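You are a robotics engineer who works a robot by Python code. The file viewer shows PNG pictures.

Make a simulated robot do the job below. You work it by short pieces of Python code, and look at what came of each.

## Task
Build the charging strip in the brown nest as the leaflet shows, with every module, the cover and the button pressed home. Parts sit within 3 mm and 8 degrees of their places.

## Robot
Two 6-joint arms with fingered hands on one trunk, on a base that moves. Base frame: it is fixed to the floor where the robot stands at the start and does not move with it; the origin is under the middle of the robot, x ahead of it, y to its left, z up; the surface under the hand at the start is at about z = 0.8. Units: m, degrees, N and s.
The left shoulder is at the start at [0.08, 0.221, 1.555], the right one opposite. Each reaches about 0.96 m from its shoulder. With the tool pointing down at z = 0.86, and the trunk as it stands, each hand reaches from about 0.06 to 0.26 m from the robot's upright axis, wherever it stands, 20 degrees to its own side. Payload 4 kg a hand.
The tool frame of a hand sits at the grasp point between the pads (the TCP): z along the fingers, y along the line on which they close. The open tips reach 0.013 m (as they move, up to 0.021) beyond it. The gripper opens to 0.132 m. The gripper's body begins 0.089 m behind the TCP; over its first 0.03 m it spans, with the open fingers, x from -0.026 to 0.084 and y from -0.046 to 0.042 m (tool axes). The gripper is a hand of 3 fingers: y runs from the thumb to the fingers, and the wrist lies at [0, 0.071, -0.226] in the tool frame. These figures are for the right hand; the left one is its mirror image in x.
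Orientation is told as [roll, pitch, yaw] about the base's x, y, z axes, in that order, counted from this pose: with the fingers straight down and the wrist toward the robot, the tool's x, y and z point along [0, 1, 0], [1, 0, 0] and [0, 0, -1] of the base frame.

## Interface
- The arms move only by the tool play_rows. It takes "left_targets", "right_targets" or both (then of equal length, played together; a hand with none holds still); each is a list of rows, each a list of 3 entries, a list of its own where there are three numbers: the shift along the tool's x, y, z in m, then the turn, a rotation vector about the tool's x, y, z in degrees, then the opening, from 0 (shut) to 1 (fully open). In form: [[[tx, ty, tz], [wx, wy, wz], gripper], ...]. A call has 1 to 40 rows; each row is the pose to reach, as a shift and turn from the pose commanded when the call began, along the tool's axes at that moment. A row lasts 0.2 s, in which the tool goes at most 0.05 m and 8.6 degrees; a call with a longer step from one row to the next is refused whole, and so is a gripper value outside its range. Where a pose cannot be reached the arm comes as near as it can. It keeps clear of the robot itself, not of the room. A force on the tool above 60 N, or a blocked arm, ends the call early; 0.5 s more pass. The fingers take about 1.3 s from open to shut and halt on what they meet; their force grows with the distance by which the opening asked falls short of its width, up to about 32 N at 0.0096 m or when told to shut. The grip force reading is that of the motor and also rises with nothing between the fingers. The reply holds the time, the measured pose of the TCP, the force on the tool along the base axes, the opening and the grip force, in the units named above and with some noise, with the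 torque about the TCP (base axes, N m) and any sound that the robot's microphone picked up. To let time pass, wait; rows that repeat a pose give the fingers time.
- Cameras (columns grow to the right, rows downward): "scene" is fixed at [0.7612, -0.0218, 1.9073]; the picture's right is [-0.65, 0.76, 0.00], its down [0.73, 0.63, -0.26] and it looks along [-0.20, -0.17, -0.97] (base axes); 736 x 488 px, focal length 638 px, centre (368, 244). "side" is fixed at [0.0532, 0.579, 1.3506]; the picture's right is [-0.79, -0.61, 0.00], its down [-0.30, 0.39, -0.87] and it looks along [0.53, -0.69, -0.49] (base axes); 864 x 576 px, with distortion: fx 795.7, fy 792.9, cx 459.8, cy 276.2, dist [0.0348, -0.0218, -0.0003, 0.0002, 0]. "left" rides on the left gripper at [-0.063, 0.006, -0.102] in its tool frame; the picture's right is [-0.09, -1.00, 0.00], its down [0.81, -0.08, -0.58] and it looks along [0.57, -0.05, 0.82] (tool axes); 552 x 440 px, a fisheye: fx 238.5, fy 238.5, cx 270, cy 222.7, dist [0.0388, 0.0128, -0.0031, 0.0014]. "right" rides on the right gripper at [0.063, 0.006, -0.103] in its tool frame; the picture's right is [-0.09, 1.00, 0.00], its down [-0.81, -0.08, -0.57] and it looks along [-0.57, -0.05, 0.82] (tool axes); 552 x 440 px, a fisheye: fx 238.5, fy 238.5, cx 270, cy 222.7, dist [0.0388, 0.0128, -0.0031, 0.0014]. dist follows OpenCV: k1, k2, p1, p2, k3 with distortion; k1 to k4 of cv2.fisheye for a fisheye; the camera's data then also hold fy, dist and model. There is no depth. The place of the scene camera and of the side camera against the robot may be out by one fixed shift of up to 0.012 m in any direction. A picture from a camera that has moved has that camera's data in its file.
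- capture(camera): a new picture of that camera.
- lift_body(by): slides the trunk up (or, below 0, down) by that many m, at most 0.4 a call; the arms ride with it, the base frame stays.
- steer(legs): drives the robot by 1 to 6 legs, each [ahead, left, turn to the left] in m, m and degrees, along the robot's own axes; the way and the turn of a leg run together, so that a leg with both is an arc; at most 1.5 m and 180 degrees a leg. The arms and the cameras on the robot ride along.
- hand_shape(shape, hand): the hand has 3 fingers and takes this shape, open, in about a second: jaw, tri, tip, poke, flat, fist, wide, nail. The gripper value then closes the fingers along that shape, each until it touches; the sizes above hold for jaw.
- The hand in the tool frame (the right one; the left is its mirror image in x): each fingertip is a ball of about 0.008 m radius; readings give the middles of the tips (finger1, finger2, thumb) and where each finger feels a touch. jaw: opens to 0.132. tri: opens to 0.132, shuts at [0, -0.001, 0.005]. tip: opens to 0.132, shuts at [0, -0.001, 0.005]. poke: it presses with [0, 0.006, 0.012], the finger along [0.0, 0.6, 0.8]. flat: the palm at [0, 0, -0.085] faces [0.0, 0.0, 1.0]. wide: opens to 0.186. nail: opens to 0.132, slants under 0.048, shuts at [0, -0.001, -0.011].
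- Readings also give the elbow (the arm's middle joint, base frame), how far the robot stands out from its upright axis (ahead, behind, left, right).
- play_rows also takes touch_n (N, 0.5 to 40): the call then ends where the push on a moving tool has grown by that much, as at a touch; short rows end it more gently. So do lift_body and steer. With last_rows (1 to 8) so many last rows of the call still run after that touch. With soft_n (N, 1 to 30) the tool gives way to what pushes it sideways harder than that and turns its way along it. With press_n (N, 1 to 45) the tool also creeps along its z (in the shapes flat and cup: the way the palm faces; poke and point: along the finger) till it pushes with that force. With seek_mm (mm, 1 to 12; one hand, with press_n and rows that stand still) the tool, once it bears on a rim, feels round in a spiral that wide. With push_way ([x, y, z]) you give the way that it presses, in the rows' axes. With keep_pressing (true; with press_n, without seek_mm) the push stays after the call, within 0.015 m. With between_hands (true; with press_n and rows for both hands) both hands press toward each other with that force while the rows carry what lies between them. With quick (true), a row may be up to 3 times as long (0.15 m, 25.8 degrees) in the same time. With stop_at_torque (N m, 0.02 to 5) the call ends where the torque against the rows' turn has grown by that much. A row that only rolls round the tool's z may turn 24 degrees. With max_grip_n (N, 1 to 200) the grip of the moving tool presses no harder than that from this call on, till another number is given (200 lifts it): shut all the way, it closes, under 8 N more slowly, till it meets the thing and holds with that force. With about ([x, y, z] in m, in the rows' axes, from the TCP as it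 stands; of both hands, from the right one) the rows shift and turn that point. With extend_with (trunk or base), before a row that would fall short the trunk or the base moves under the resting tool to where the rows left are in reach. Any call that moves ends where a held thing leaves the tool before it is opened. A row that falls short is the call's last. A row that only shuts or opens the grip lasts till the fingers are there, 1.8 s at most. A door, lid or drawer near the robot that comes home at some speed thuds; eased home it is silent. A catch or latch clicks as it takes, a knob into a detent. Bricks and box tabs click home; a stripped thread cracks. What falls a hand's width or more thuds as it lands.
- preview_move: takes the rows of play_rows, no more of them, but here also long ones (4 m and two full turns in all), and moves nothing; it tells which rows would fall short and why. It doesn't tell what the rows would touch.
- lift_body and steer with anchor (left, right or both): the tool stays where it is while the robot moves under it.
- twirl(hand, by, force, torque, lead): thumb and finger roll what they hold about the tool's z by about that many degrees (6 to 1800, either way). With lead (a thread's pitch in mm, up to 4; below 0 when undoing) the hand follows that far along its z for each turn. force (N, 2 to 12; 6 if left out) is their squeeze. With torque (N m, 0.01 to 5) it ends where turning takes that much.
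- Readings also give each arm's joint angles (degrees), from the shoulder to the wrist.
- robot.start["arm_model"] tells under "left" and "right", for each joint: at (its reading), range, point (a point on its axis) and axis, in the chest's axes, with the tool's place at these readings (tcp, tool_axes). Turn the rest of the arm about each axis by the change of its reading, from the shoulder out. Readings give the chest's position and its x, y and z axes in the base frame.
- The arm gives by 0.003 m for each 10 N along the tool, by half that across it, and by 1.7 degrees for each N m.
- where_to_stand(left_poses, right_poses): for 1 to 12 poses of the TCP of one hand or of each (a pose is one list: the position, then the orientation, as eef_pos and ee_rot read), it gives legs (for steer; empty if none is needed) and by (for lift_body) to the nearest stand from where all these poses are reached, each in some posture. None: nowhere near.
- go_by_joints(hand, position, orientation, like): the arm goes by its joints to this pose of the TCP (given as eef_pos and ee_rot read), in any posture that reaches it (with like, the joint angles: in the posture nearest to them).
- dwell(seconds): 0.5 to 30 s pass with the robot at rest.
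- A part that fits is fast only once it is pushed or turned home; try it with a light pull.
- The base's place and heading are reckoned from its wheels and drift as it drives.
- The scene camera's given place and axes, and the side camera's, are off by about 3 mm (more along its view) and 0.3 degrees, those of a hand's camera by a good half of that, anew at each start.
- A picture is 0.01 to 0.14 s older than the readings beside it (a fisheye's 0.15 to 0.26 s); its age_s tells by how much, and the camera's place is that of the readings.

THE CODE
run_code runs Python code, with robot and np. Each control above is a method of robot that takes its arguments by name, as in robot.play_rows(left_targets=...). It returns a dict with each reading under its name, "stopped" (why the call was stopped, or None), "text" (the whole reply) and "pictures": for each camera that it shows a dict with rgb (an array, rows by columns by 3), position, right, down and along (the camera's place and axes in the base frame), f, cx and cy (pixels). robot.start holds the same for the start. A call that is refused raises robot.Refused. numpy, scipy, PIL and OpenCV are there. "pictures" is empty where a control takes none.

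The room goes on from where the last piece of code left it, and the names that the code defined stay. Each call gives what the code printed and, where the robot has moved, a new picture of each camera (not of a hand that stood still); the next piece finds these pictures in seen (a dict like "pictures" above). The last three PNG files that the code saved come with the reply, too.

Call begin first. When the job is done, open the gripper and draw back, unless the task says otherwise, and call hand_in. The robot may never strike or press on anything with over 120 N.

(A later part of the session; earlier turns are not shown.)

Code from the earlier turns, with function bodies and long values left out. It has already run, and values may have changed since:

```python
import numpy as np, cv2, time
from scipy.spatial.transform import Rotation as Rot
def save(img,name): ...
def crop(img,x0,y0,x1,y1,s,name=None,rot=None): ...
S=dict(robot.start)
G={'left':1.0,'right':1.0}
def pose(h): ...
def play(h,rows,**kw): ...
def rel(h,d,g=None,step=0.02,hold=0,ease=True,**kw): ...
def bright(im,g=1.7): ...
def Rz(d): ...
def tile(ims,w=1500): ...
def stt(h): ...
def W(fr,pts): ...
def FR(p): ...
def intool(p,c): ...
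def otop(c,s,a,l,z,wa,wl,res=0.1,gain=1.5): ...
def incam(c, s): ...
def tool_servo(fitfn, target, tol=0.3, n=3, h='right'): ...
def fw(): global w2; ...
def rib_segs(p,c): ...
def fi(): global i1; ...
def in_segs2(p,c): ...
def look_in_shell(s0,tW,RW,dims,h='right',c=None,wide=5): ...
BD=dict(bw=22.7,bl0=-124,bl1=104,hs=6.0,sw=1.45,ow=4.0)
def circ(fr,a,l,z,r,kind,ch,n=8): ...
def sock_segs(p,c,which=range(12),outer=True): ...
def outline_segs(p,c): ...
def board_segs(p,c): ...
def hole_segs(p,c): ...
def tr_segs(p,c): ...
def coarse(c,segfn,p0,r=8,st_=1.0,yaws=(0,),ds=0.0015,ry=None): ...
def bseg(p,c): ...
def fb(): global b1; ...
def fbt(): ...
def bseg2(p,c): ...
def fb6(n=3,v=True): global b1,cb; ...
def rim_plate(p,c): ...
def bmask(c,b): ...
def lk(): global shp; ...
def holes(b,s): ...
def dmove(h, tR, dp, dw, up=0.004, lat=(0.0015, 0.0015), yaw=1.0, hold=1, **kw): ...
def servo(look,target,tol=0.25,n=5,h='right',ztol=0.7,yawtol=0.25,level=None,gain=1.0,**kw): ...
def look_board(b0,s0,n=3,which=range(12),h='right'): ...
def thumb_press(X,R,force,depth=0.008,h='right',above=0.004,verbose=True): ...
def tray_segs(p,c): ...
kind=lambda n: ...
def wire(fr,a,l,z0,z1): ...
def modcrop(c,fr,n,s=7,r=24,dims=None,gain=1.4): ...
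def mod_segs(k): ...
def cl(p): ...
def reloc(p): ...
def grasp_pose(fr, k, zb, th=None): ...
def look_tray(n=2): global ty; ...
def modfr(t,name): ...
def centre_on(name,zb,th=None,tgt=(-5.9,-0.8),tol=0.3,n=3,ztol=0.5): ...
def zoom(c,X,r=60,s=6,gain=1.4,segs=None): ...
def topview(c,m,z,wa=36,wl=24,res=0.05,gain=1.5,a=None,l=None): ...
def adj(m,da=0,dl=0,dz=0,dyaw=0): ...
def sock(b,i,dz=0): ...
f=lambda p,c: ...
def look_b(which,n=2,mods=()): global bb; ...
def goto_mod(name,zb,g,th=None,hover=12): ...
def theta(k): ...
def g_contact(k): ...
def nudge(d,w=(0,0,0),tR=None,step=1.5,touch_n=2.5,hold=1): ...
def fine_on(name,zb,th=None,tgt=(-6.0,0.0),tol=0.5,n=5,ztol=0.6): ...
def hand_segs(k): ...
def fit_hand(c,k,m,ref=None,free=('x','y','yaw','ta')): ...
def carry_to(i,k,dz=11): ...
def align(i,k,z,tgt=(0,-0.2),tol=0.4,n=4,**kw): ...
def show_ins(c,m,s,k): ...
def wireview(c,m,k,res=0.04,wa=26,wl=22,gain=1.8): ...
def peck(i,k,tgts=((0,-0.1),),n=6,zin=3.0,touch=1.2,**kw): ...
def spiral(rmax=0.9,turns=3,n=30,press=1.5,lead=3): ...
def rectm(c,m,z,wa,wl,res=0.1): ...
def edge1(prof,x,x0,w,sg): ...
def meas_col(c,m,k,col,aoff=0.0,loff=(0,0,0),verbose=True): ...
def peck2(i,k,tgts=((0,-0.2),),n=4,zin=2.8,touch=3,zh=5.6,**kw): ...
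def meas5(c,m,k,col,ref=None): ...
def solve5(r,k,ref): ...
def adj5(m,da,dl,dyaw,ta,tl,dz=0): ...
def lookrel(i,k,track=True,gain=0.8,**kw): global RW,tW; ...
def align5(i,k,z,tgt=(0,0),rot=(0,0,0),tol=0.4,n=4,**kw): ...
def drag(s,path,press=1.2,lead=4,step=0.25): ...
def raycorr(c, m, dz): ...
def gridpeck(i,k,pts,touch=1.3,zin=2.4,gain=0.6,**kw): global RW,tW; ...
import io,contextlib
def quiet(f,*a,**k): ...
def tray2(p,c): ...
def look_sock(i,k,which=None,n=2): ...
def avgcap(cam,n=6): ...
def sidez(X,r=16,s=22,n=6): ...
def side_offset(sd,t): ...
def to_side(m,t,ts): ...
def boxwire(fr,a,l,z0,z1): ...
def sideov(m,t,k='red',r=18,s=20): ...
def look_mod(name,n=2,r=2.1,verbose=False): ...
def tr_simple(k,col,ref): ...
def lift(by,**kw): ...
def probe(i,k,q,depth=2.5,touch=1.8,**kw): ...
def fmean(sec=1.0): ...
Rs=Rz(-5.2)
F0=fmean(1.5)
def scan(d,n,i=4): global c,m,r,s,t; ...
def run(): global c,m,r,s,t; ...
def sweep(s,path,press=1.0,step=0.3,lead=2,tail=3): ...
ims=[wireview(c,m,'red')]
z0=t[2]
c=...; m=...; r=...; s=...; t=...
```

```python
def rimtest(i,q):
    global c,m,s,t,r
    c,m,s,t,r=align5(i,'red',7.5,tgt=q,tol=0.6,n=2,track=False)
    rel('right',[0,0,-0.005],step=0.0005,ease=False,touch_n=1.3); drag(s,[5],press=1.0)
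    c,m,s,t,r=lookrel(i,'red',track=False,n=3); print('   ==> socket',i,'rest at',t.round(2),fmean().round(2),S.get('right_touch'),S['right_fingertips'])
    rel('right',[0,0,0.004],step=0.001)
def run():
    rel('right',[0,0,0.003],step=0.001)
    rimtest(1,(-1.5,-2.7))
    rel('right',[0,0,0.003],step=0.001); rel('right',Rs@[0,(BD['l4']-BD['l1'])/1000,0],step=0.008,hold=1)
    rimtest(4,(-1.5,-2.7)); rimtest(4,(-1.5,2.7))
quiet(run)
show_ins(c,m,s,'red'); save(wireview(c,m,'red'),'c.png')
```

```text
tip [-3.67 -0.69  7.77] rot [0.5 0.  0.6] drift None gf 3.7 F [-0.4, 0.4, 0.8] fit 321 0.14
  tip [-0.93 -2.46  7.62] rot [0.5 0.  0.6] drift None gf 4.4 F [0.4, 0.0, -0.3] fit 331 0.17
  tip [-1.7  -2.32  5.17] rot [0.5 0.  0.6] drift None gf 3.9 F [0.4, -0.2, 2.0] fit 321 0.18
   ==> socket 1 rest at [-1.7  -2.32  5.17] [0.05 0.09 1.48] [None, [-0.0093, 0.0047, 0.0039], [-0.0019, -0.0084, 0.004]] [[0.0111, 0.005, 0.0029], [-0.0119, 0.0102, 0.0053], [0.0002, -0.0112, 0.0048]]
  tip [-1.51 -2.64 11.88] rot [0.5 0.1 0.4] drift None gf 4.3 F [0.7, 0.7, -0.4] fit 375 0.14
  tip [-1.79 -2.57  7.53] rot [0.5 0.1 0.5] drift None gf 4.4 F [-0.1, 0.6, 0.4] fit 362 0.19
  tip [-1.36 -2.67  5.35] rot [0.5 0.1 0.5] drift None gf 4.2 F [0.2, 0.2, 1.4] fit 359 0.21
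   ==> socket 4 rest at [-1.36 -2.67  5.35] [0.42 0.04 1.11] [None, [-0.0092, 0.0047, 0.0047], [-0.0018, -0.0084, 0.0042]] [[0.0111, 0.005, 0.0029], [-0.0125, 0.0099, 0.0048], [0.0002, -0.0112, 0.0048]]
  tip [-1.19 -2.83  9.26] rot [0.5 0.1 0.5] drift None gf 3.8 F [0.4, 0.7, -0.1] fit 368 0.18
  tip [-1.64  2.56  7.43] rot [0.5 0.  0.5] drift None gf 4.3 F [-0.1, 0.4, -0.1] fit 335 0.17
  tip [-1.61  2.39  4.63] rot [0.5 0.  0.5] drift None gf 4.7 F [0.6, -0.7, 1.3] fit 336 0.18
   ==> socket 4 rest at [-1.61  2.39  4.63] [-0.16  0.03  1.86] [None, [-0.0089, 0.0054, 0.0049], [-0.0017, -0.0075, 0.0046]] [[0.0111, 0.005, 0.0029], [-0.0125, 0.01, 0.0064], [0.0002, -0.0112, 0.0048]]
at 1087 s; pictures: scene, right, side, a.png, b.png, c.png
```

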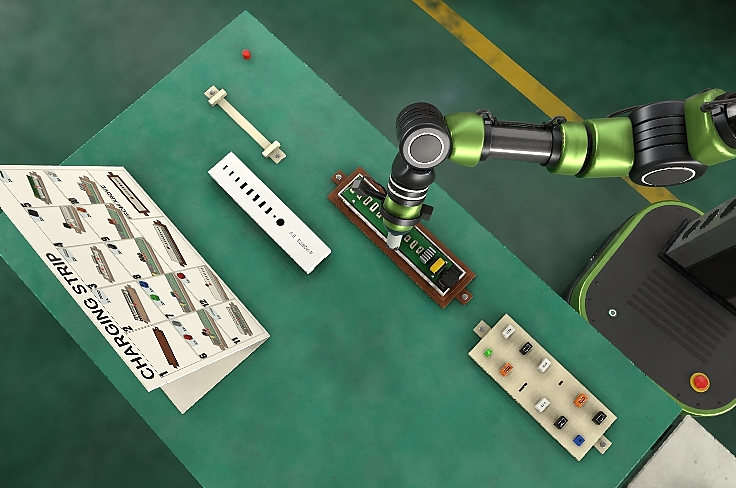

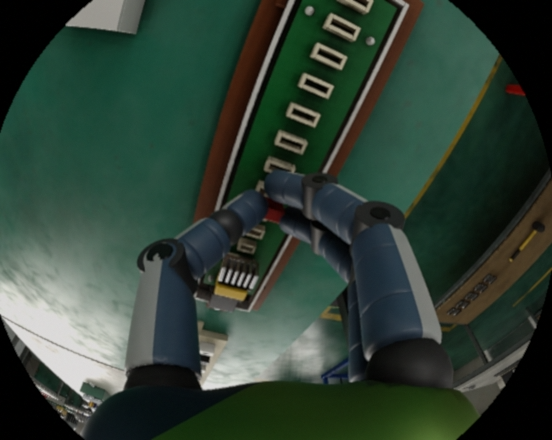

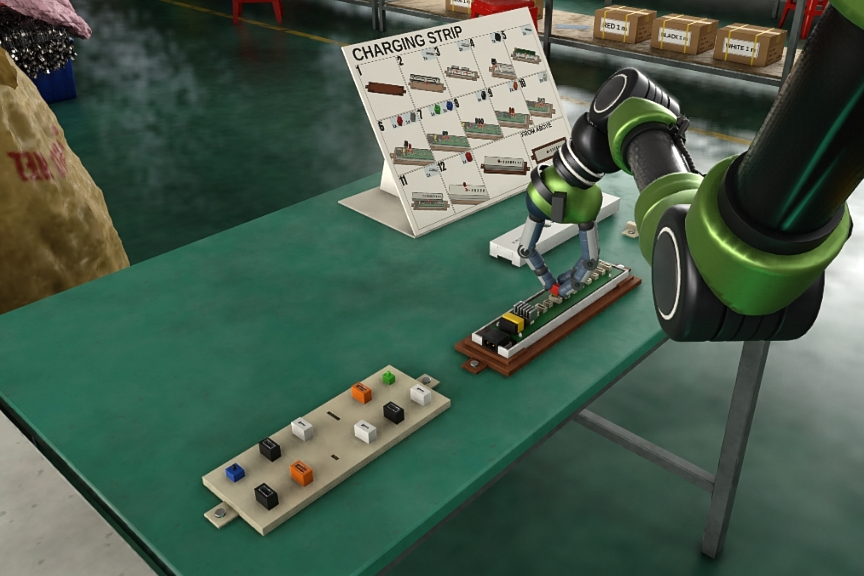

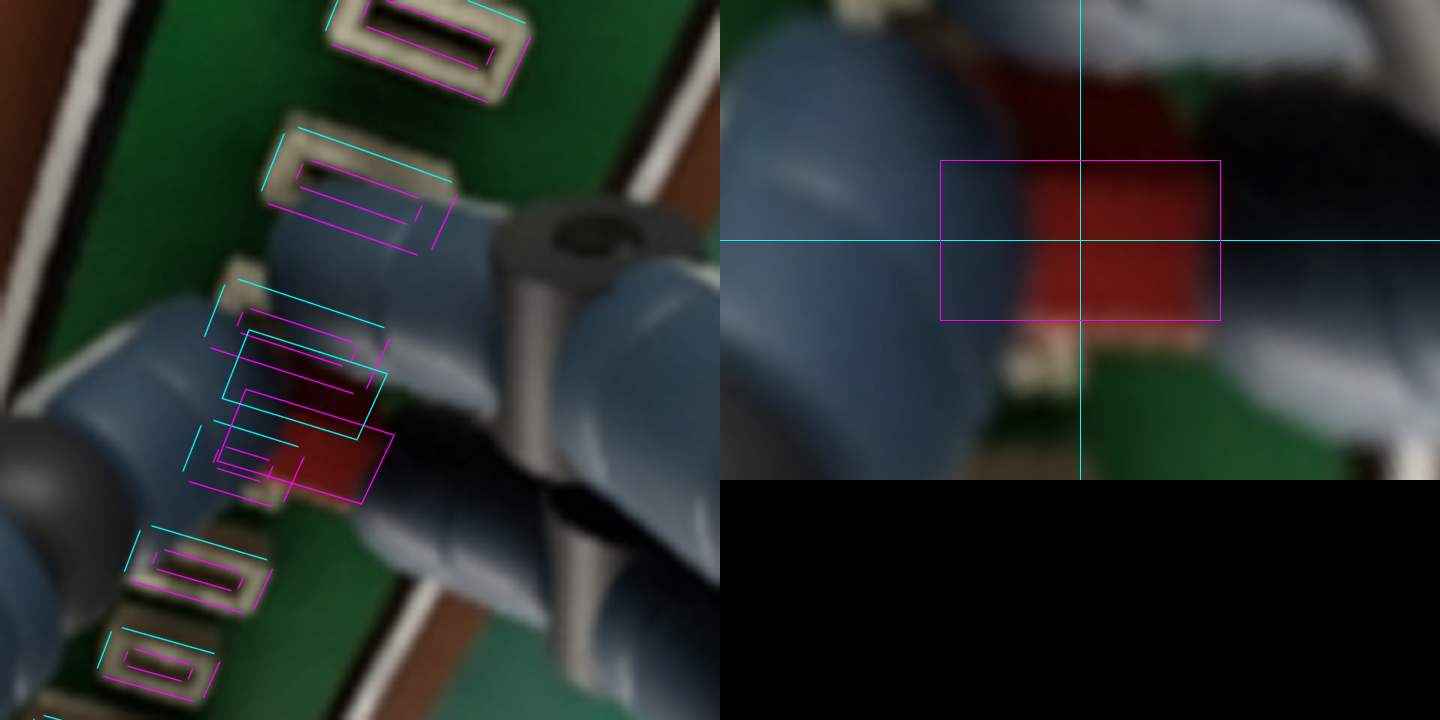

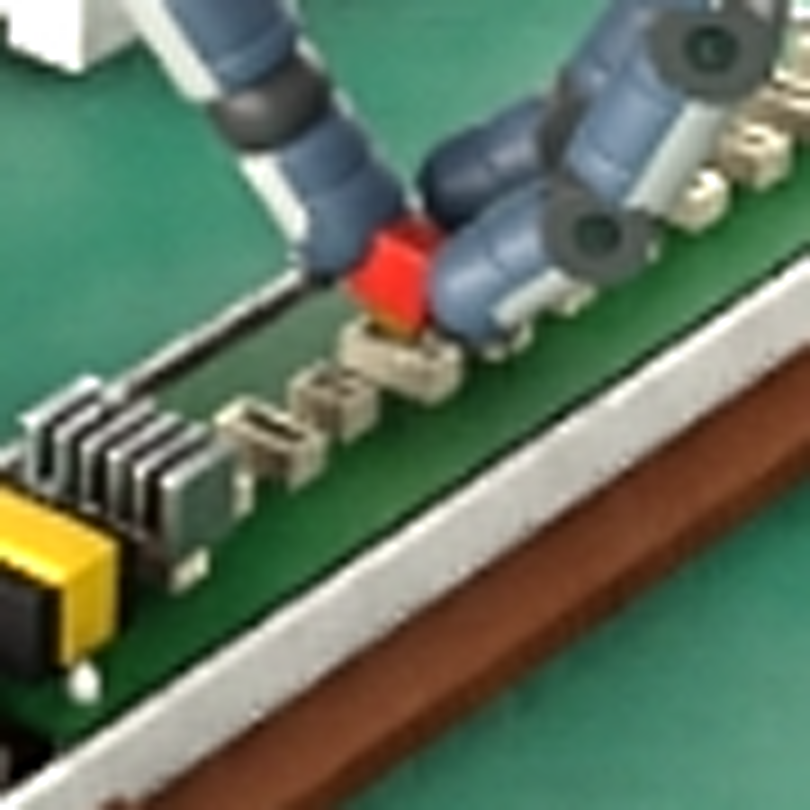

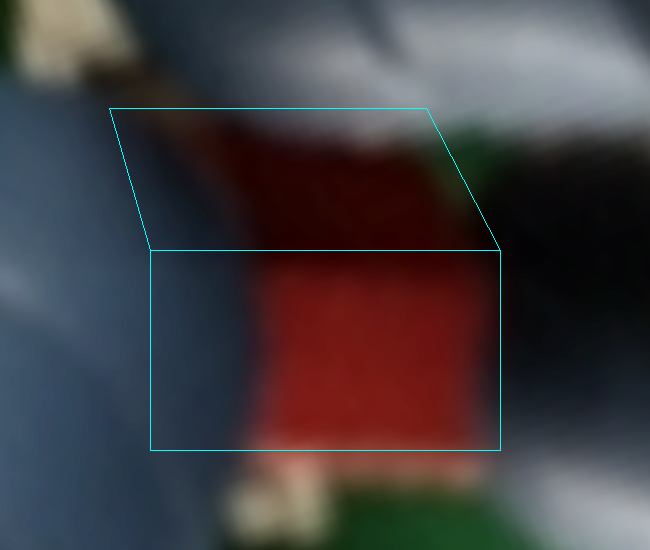

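```python
def silent(f,*a,**k):
    b=io.StringIO()
    with contextlib.redirect_stdout(b): return f(*a,**k)
def stroke(d,up=3.0,prof=(0.6,0.25,0.05,0),Rs=Rs,**kw):
    # d: net shift (a,l,z) in mm; rise by up, shift, come down by the profile
    tR=pose('right')[1]; d=np.array(d,float); zt=max(d[2],0)+up
    pts=[np.r_[0,0,zt*0.6],np.r_[d[:2]*0.6,zt],np.r_[d[:2],zt],np.r_[d[:2],zt]]+[np.r_[d[:2],d[2]+(zt-d[2])*f] for f in prof]
    return play('right',[[list(map(float,tR.T@Rs@p/1000)),[0,0,0],float(G['right'])] for p in pts],**kw)
rel('right',[0,0,0.002],hold=1)
for nm,kw in (('mid',dict(up=3.0)),('big',dict(up=6.0,prof=(0.6,0.25,0.05,0))),('slow',dict(up=3.0,prof=(0.8,0.6,0.4,0.2,0.1,0)))):
    out=[]
    for j in range(5):
        stroke([0,0,0],**kw); c,m,s,t,r=silent(lookrel,4,'red',track=False); out.append(t)
    print(nm); print(np.array(out).round(2))
out=[]
for d in ([0.3,0,0],[0.3,0,0],[0.3,0,0],[0,-0.3,0],[0,-0.3,0],[0,-0.3,0],[-0.3,0,0],[-0.3,0,0],[0,0.3,0],[0,0.3,0]):
    stroke(d,up=3); c,m,s,t,r=silent(lookrel,4,'red',track=False); out.append(np.r_[d,t])
print(np.array(out).round(2))
```

```text
mid
[[-2.2   2.48 10.58]
 [-2.06  2.51 10.93]
 [-2.06  2.4  10.94]
 [-1.62  2.86 10.74]
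 [-1.62  2.93 10.33]]
big
[[-1.82  2.55 10.49]
 [-1.62  1.92 10.99]
 [-2.06  2.95 10.55]
 [-1.95  2.41 11.03]
 [-2.02  1.94 10.72]]
slow
[[-1.2   1.97 10.14]
 [-2.08  2.39 10.59]
 [-1.87  3.18 10.66]
 [-2.23  2.57 10.59]
 [-2.01  1.93 10.74]]
[[ 0.3   0.    0.   -1.88  2.57 10.34]
 [ 0.3   0.    0.   -1.41  2.65 10.9 ]
 [ 0.3   0.    0.   -1.36  2.63 10.61]
 [ 0.   -0.3   0.   -0.55  1.78 10.44]
 [ 0.   -0.3   0.   -1.    1.86 10.92]
 [ 0.   -0.3   0.   -0.75  1.17 10.7 ]
 [-0.3   0.    0.   -1.05  1.64 10.5 ]
 [-0.3   0.    0.   -0.63  1.36 10.88]
 [ 0.    0.3   0.   -1.38  2.22 10.63]
 [ 0.    0.3   0.   -1.64  1.74 10.54]]
at 1147 s; pictures: scene, side
```

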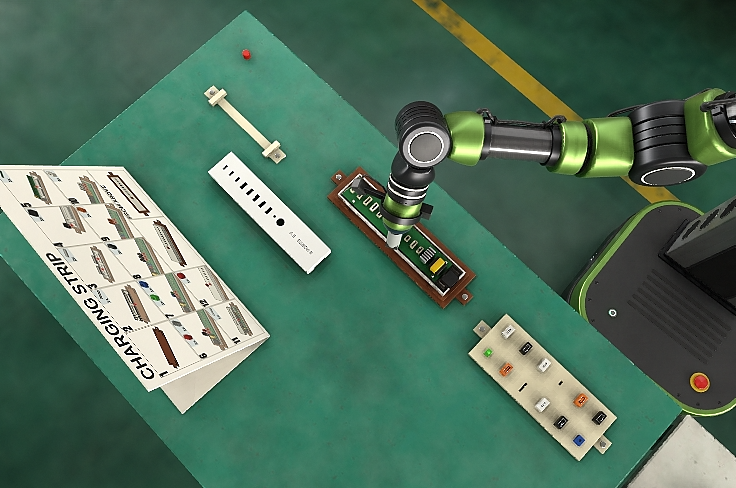

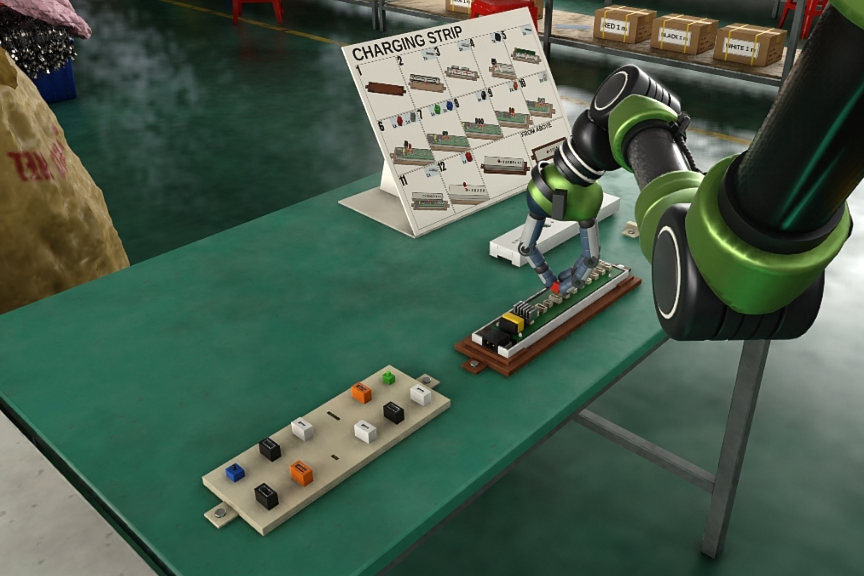

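```python
class Aim:
    # keeps the commanded offset (socket axes) and the mean of (seen - commanded)
    def __init__(s,i,k,**kw): s.i,s.k,s.kw=i,k,kw; s.cmd=np.zeros(3); s.obs=[]
    def look(s,use=(1,1,1),**kw):
        global c,m,t,r
        c,m,s.s,t,r=silent(lookrel,s.i,s.k,**{**s.kw,**kw}); s.t=t; s.Rs=Rz(s.s['yaw'])
        s.obs.append(np.where(use,t-s.cmd,np.nan)); return t
    def off(s): return np.nanmean(np.array(s.obs[-8:]),0)
    def go(s,q,up=2.0,**kw):
        d=np.array(q,float)-s.off()-s.cmd; stroke(d,up=up,Rs=s.Rs,**kw); s.cmd=s.cmd+d
    def slide(s,d,**kw):
        nudge(s.Rs@np.array(d,float)/1000,touch_n=None,hold=1,**kw); s.cmd=s.cmd+d
def trial(A,pts,zr,depth=1.4):
    for q in pts:
        A.go([q[0],q[1],zr-depth],up=2.2+depth*0); F=fmean(0.7)-F0
        t=A.look(use=(1,1,0)); ok=F[2]<0.55
        print('  aim',q,'at',t.round(2),'F',(A.Rs.T@F).round(2),'free' if ok else 'RIM')
        if ok: return True
        A.slide([0,0,depth+0.3])
    return False
A=Aim(4,'red',track=False); A.look(); A.go([-1.5,0,8]); A.look(); A.go([-1.5,0,7.5]); A.look(); F0=fmean(1.5); print(A.off(),np.array(A.obs).round(2),F0)
ok=trial(A,[(-1.5,0),(-1.5,-0.5),(-1.5,0.5),(-1.5,-1.0)],5.6,1.5)
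save(wireview(c,m,'red'),'c.png')
```

```text
[-1.889   1.956  10.3289] [[-1.6   1.72 10.69]
 [-2.09  2.15 10.23]
 [-1.98  2.   10.07]] [-0.18 -0.01  0.05]
  aim (-1.5, 0) at [-1.11  0.25  4.09] F [-0.19  0.12 -0.09] free
at 1157 s; pictures: scene, right, side, c.png
```

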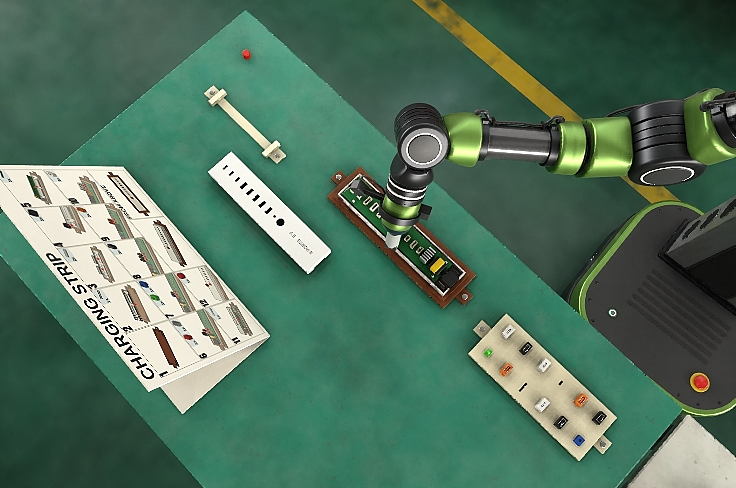

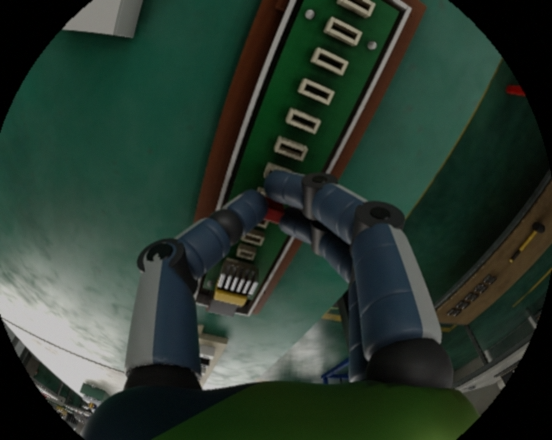

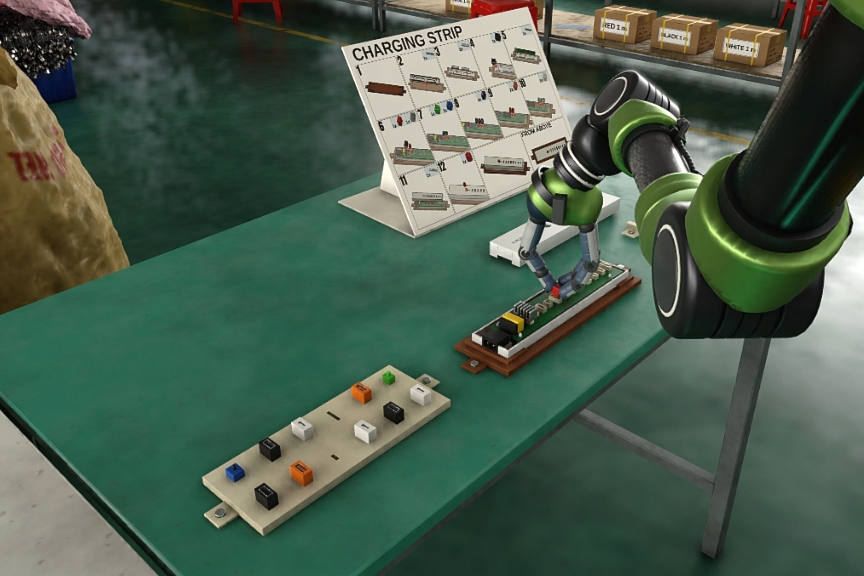

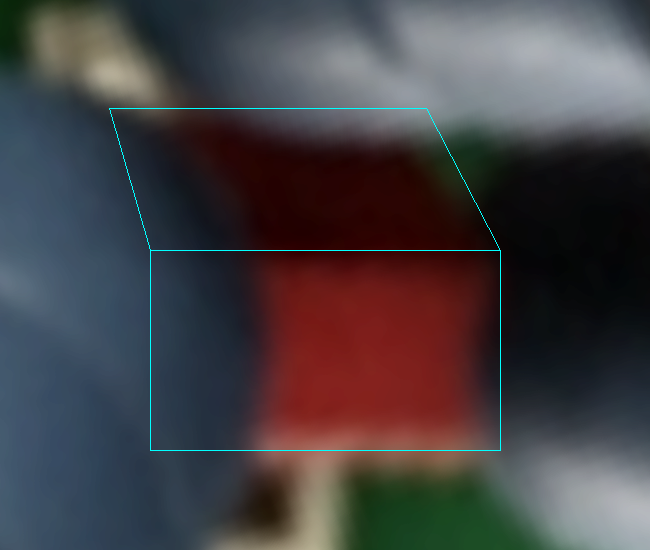

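```python
def scan2(A,d,n,thr=0.55):
    d=np.array(d,float); u=d/np.linalg.norm(d)
    for j in range(n):
        A.slide(np.r_[d,0]); F=A.Rs.T@(fmean(1.2)-F0); t=A.look(use=(0,0,0))
        print('  at',t.round(2),'F',F.round(2))
        if F[:2]@u<-thr: return t
A.slide([0,0,-1.0])
e1=scan2(A,(0.6,0),8); A.slide([-3.5,0,0]); print('back'); e2=scan2(A,(-0.6,0),8); A.slide([2.3,0,0])
A.look(use=(0,0,0)); print(t); save(wireview(c,m,'red'),'c.png'); save(sidez(W(FR(m),[4,-7,5]),r=25,s=14),'b.png')
```

```text
at [-0.59  0.27  2.81] F [ 0.32 -0.07 -0.17]
  at [0.4  0.27 3.31] F [ 0.19 -0.23  0.07]
  at [0.38 0.26 3.21] F [ 0.2  -0.13  0.15]
  at [1.11 0.26 3.51] F [-0.06 -0.2   0.  ]
  at [1.29 0.21 2.9 ] F [-0.2  -0.15 -0.04]
  at [ 1.44 -0.45  3.24] F [-0.58  0.25 -0.13]
back
  at [-1.93  0.01  3.03] F [0.11 0.23 0.17]
  at [-2.41  0.02  3.3 ] F [0.27 0.08 0.03]
  at [-3.25  0.07  2.97] F [ 0.29 -0.21 -0.14]
  at [-3.69  0.07  3.22] F [ 0.11  0.03 -0.22]
  at [-3.77  0.07  3.53] F [ 0.18 -0.07 -0.19]
  at [-4.    0.1   3.17] F [0.58 0.19 0.14]
[-2.2924  0.1546  2.8032]
at 1187 s; pictures: scene, side, c.png, b.png
```

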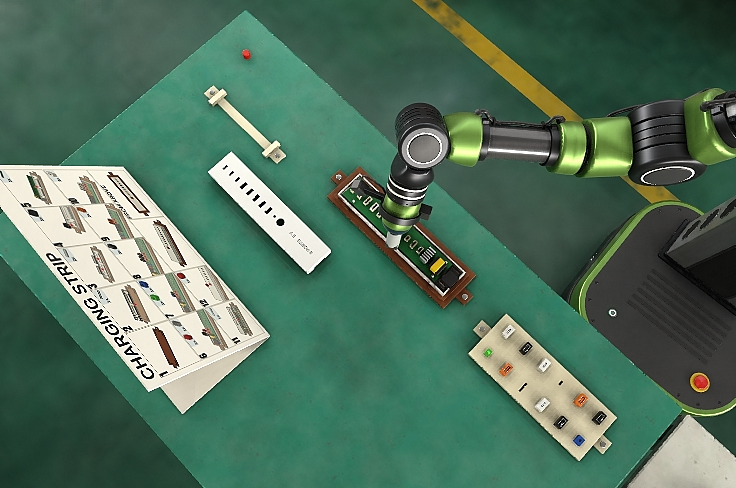

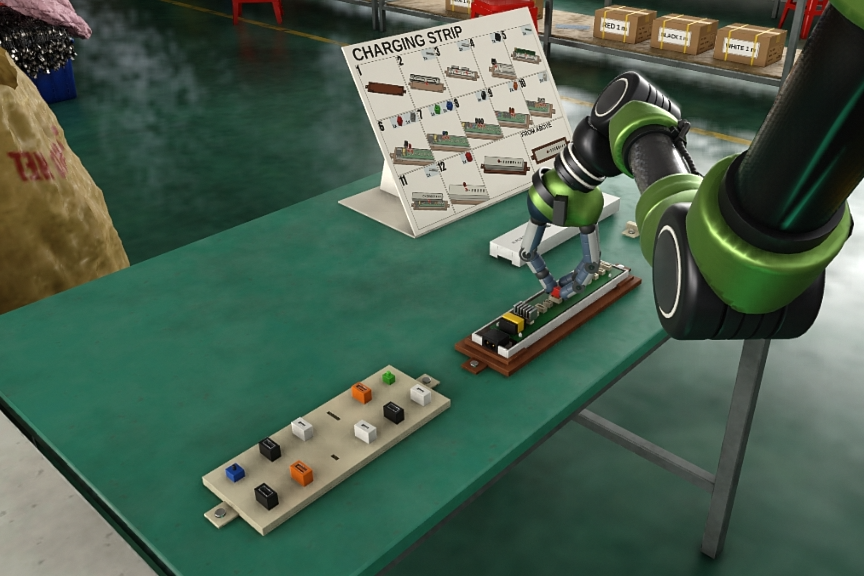

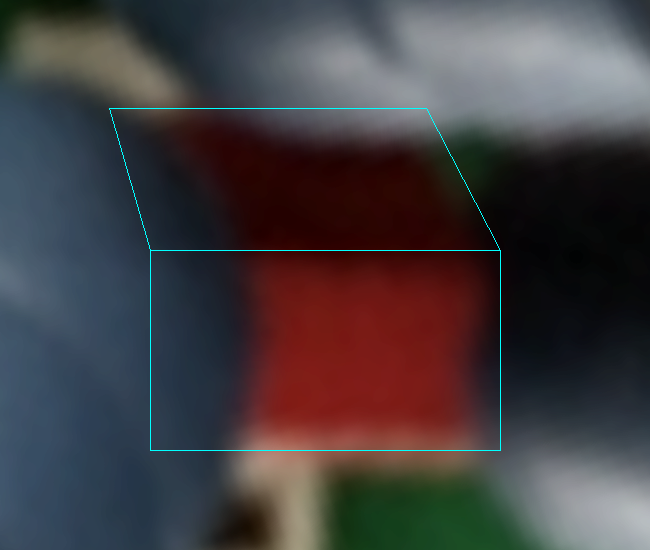

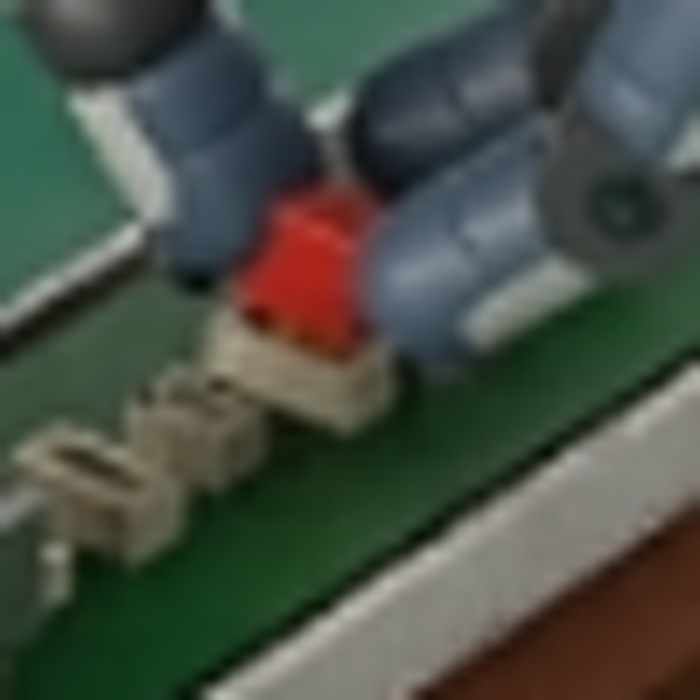

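```python
rel('right',[0,0,0.009],step=0.001,ease=False)
rel('right',Rs@[0.001,(BD['l1']-BD['l4'])/1000,0],step=0.008,hold=1)
A=Aim(1,'red',track=False); A.look(); A.go([-1.3,0,8]); A.look(); A.go([-1.3,0,7.5]); A.look(); A.go([-1.3,0,7.5]); A.look(); F0=fmean(1.5); print(A.off(),np.array(A.obs).round(2),F0)
ok=trial(A,[(-1.3,0.05)]*3+[(-1.7,0.05),(-0.9,0.05)],5.6,1.4)
save(wireview(c,m,'red'),'c.png'); stt('right')
```

```text
[-0.9645  0.0123 12.2279] [[-1.24 -0.   12.32]
 [-1.08 -0.24 11.85]
 [-0.51  0.02 12.03]
 [-1.03  0.28 12.71]] [-0.05  0.2   0.  ]
  aim (-1.3, 0.05) at [-1.43  0.44  5.41] F [ 0.23 -0.42  1.53] RIM
  aim (-1.3, 0.05) at [-1.38 -0.23  5.17] F [-0.03 -0.23  1.7 ] RIM
  aim (-1.3, 0.05) at [-1.74  0.12  5.47] F [ 0.46 -0.19  1.36] RIM
  aim (-1.7, 0.05) at [-2.05 -0.09  5.01] F [ 0.22 -0.09  2.07] RIM
  aim (-0.9, 0.05) at [-0.2  -0.26  4.58] F [-0.44  0.03  2.13] RIM
right p [ 0.4856 -0.1336  0.8465] r [-0.3, -0.2, -158.9] F [0.3, 0.3, 1.3] M [0.01, -0.04, 0.01] op 0.0036 gf 4.0 
   tips [[0.0111, 0.005, 0.0029], [-0.0122, 0.0103, 0.0056], [-0.0004, -0.011, 0.0041]] touch [None, [-0.0091, 0.004, 0.0051], [-0.0019, -0.0079, 0.0035]] cz 1.3908 {}
at 1220 s; pictures: scene, right, side, c.png
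```

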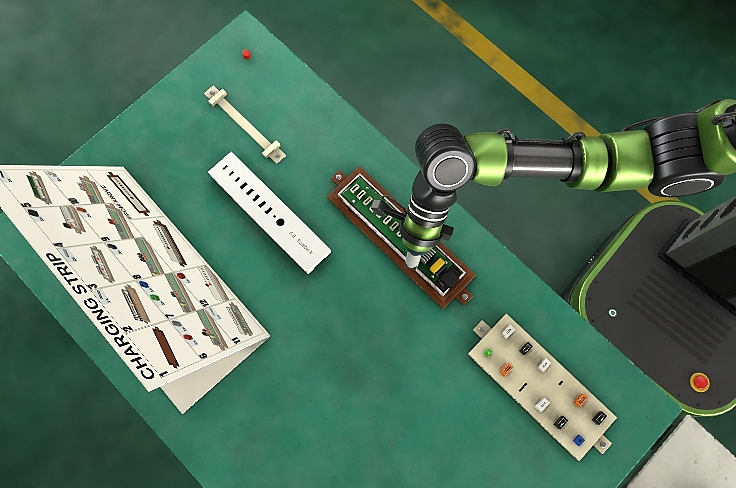

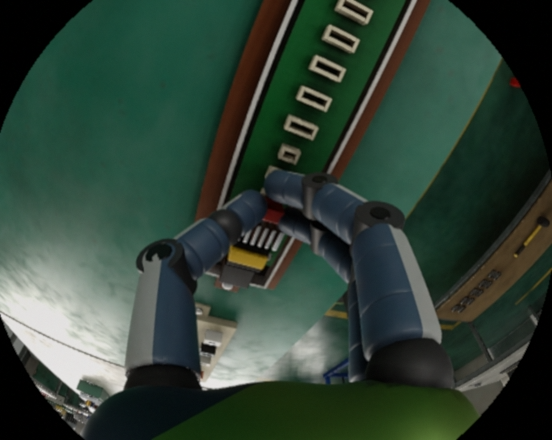

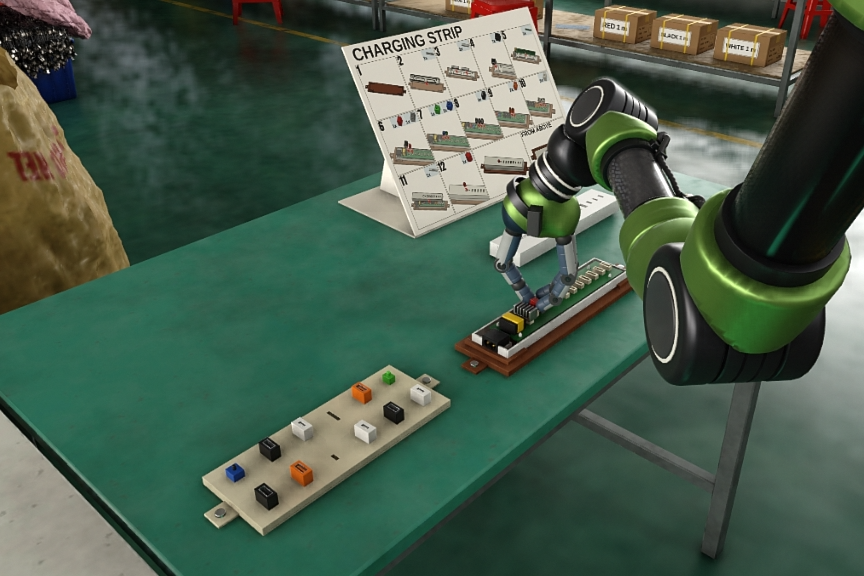

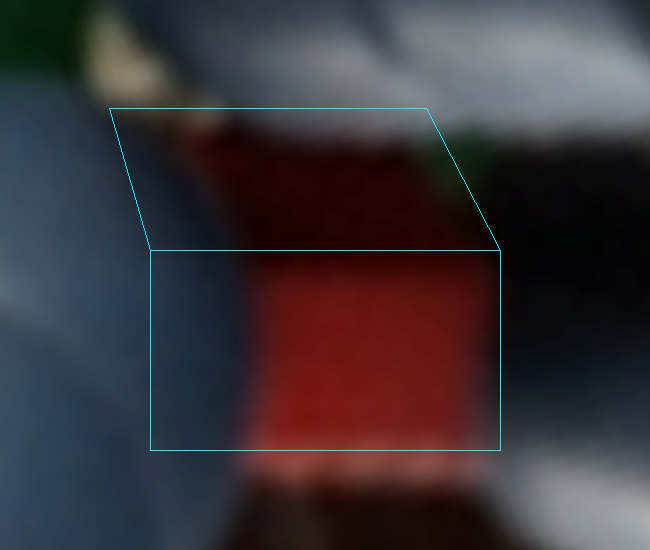

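```python
A.slide([0,0,2.5]); A.look(use=(0,0,0))
# fold the calibration into the model: tip at +1.3 in a, roll about -5 deg
m5=adj5(m,0.9,0,0,0,-5); tW,RW=intool(m5,c)
c,m,s,t,r=align5(1,'red',8.0,tgt=(1.3,0),rot=(0,-12,0),tol=0.5,n=2,track=False)
A=Aim(1,'red',track=False); A.look(); A.go([1.3,0.05,7.5]); A.look(); A.go([1.3,0.05,7.0]); A.look(); F0=fmean(1.2); print(np.array(A.obs).round(2),F0)
A.go([1.3,0.05,5.6]); drag(A.s,[5],press=1.0)
ims=[]
for j in range(6):
    F=A.Rs.T@(fmean(0.7)-F0); t=A.look(use=(0,0,0)); print('  at',t.round(2),'F',F.round(2)); ims.append(wireview(c,m,'red',res=0.055))
    if t[2]<2.8 or j==5: break
    drag(A.s,[(-0.7,-0.5*(t[1]-0.05)),3],press=1.0,lead=0,step=0.2)
save(tile(ims),'c.png'); stt('right')
```

```text
tip [ 0.83 -0.57  7.46] rot [ 0.5 -5.   0.5] drift None gf 4.4 F [-1.3, 0.4, 0.4] fit 329 0.14
  tip [1.31 0.13 7.64] rot [  0.4 -12.2   0.5] drift None gf 3.7 F [0.0, 0.6, 0.7] fit 353 0.17
[[1.2  0.2  7.36]
 [1.71 0.17 7.62]
 [1.43 0.83 7.53]] [ 0.22  0.12 -0.08]
  at [ 1.29 -0.53  4.55] F [-0.   -0.21 -0.2 ]
  at [ 0.61 -0.11  4.23] F [ 0.18 -0.58  1.  ]
  at [0.21 0.15 3.94] F [ 0.48 -0.31  1.74]
  at [-0.05  0.38  4.31] F [ 0.61 -0.07  1.28]
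  at [-0.75  0.3   4.27] F [ 1.49 -0.14  1.53]
  at [-1.74  0.09  4.64] F [ 1.75 -0.5   0.38]
right p [ 0.4818 -0.1342  0.8453] r [2.9, 6.5, -158.9] F [1.6, -0.6, 0.4] M [0.0, -0.04, 0.02] op 0.0024 gf 4.1 
   tips [[0.0112, 0.0044, 0.0037], [-0.0122, 0.0103, 0.0056], [-0.0004, -0.011, 0.0041]] touch None cz 1.3909 {}
at 1250 s; pictures: scene, right, side, c.png
```

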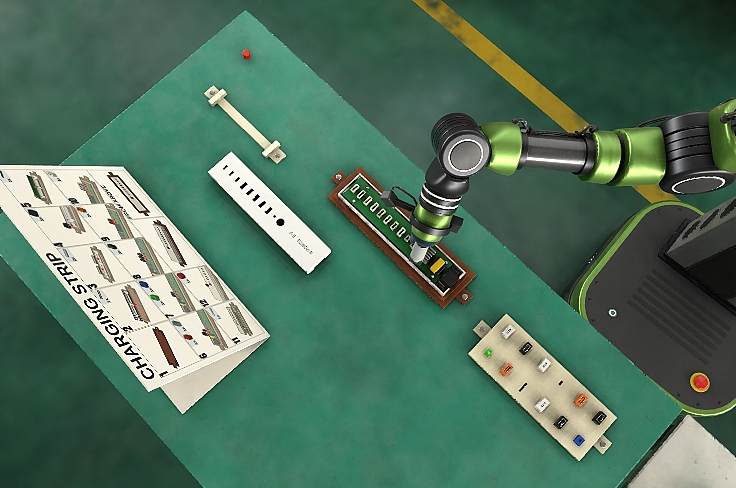

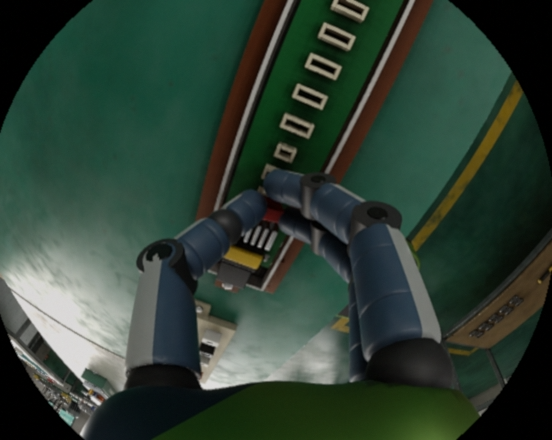

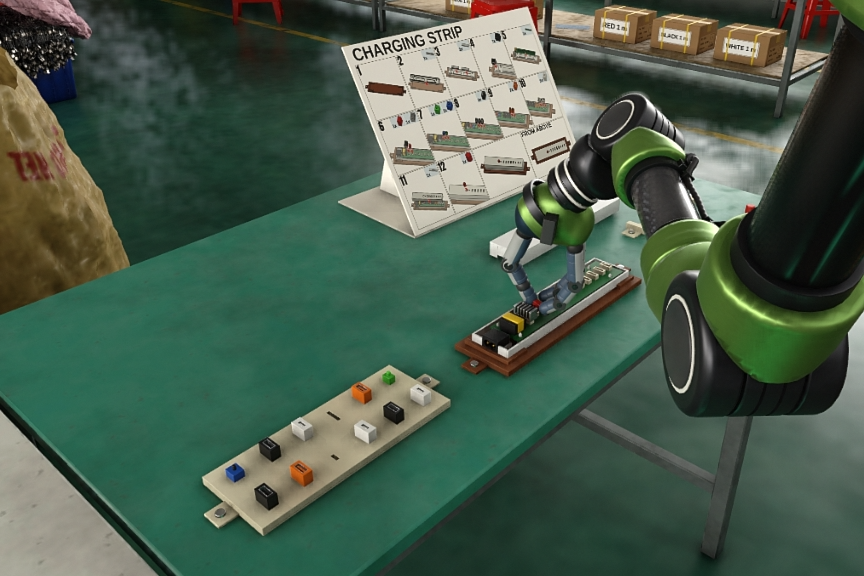

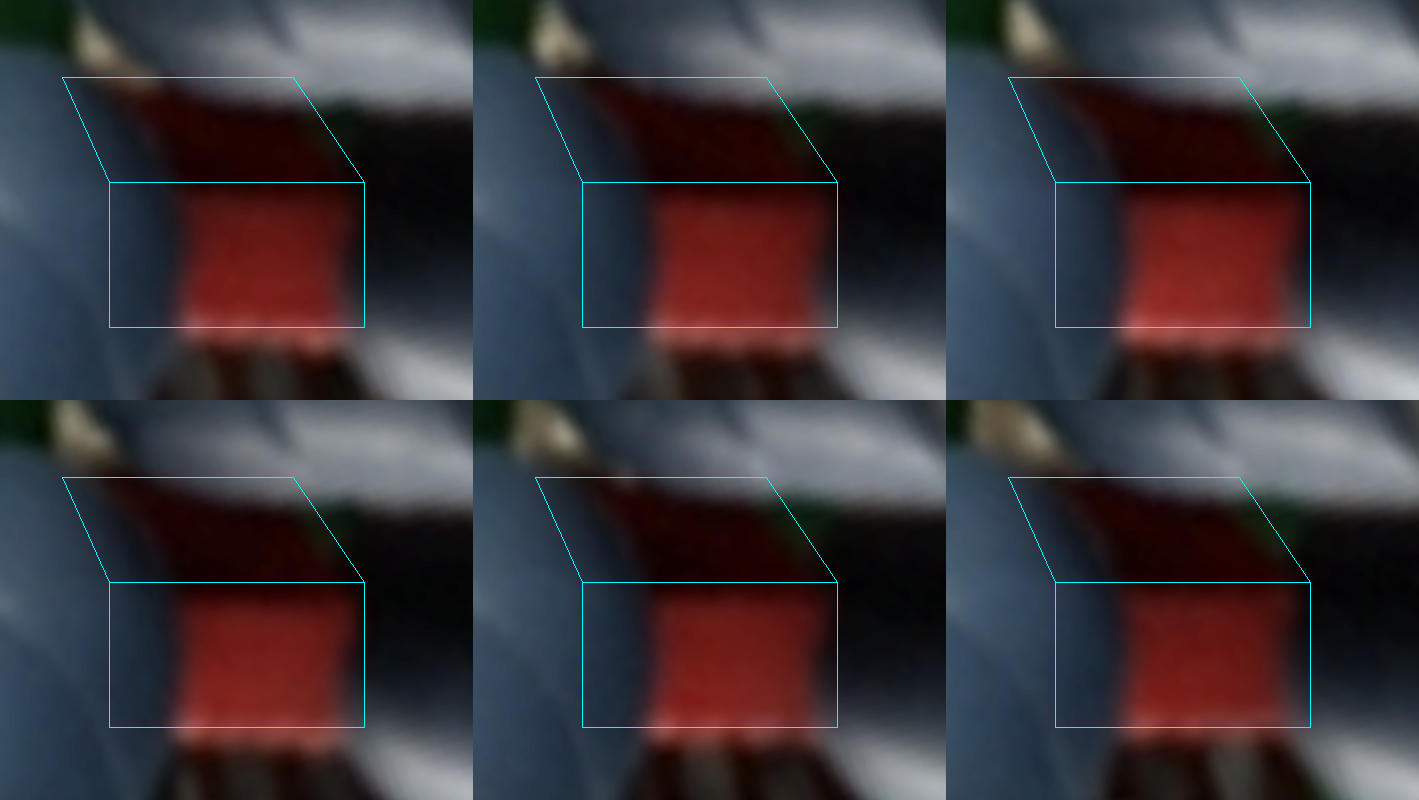

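```python
def rock(s,w,piv,shift=(0,0),press=1.5,n=8,tail=4):
    p,tR=pose('right'); Rs=Rz(s['yaw']); rows=[]
    for j in range(n):
        u=(j+1)/n; dR=Rot.from_rotvec(Rs@np.radians(w)*u); d=dR.apply(p-piv)-(p-piv)+Rs@np.r_[shift,0]*u/1000
        rows.append([list(map(float,tR.T@d)),list(map(float,tR.T@dR.as_rotvec(degrees=True))),float(G['right'])])
    return play('right',rows+rows[-1:]*tail,press_n=press,push_way=list(map(float,tR.T@[0,0,-1.])))
ims=[]
for j in range(4):
    piv=W(FR(A.s),[0,0,0]); rock(A.s,(0,4,0),piv,shift=(0.25*(-1.0-t[0]),-0.5*t[1]))
    F=A.Rs.T@(fmean(0.7)-F0); t=A.look(use=(0,0,0)); print('  at',t.round(2),r.round(1),'F',F.round(2)); ims.append(wireview(c,m,'red',res=0.055))
    if t[2]<2.5: break
save(tile(ims),'c.png'); stt('right')
```

```text
at [-1.47  0.24  4.89] [ 0.3 -8.5  0.5] F [ 1.32 -0.68  0.47]
  at [-1.72 -0.56  4.72] [ 0.2 -4.3  0.5] F [ 1.16 -0.17  1.34]
  at [-1.47 -0.55  4.34] [ 0.4 -0.4  0.5] F [ 0.07 -0.18  1.4 ]
  at [-0.89  0.2   4.65] [0.3 3.8 0.3] F [ 0.01 -0.47  1.46]
right p [ 0.4873 -0.1332  0.8464] r [-3.9, -8.2, -159.0] F [0.2, 0.7, 1.2] M [-0.02, 0.03, 0.04] op 0.0013 gf 3.5 
   tips [[0.0112, 0.0044, 0.0037], [-0.0122, 0.0116, 0.0059], [-0.0004, -0.011, 0.0041]] touch None cz 1.3909 {}
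at 1266 s; pictures: scene, right, side, c.png
```

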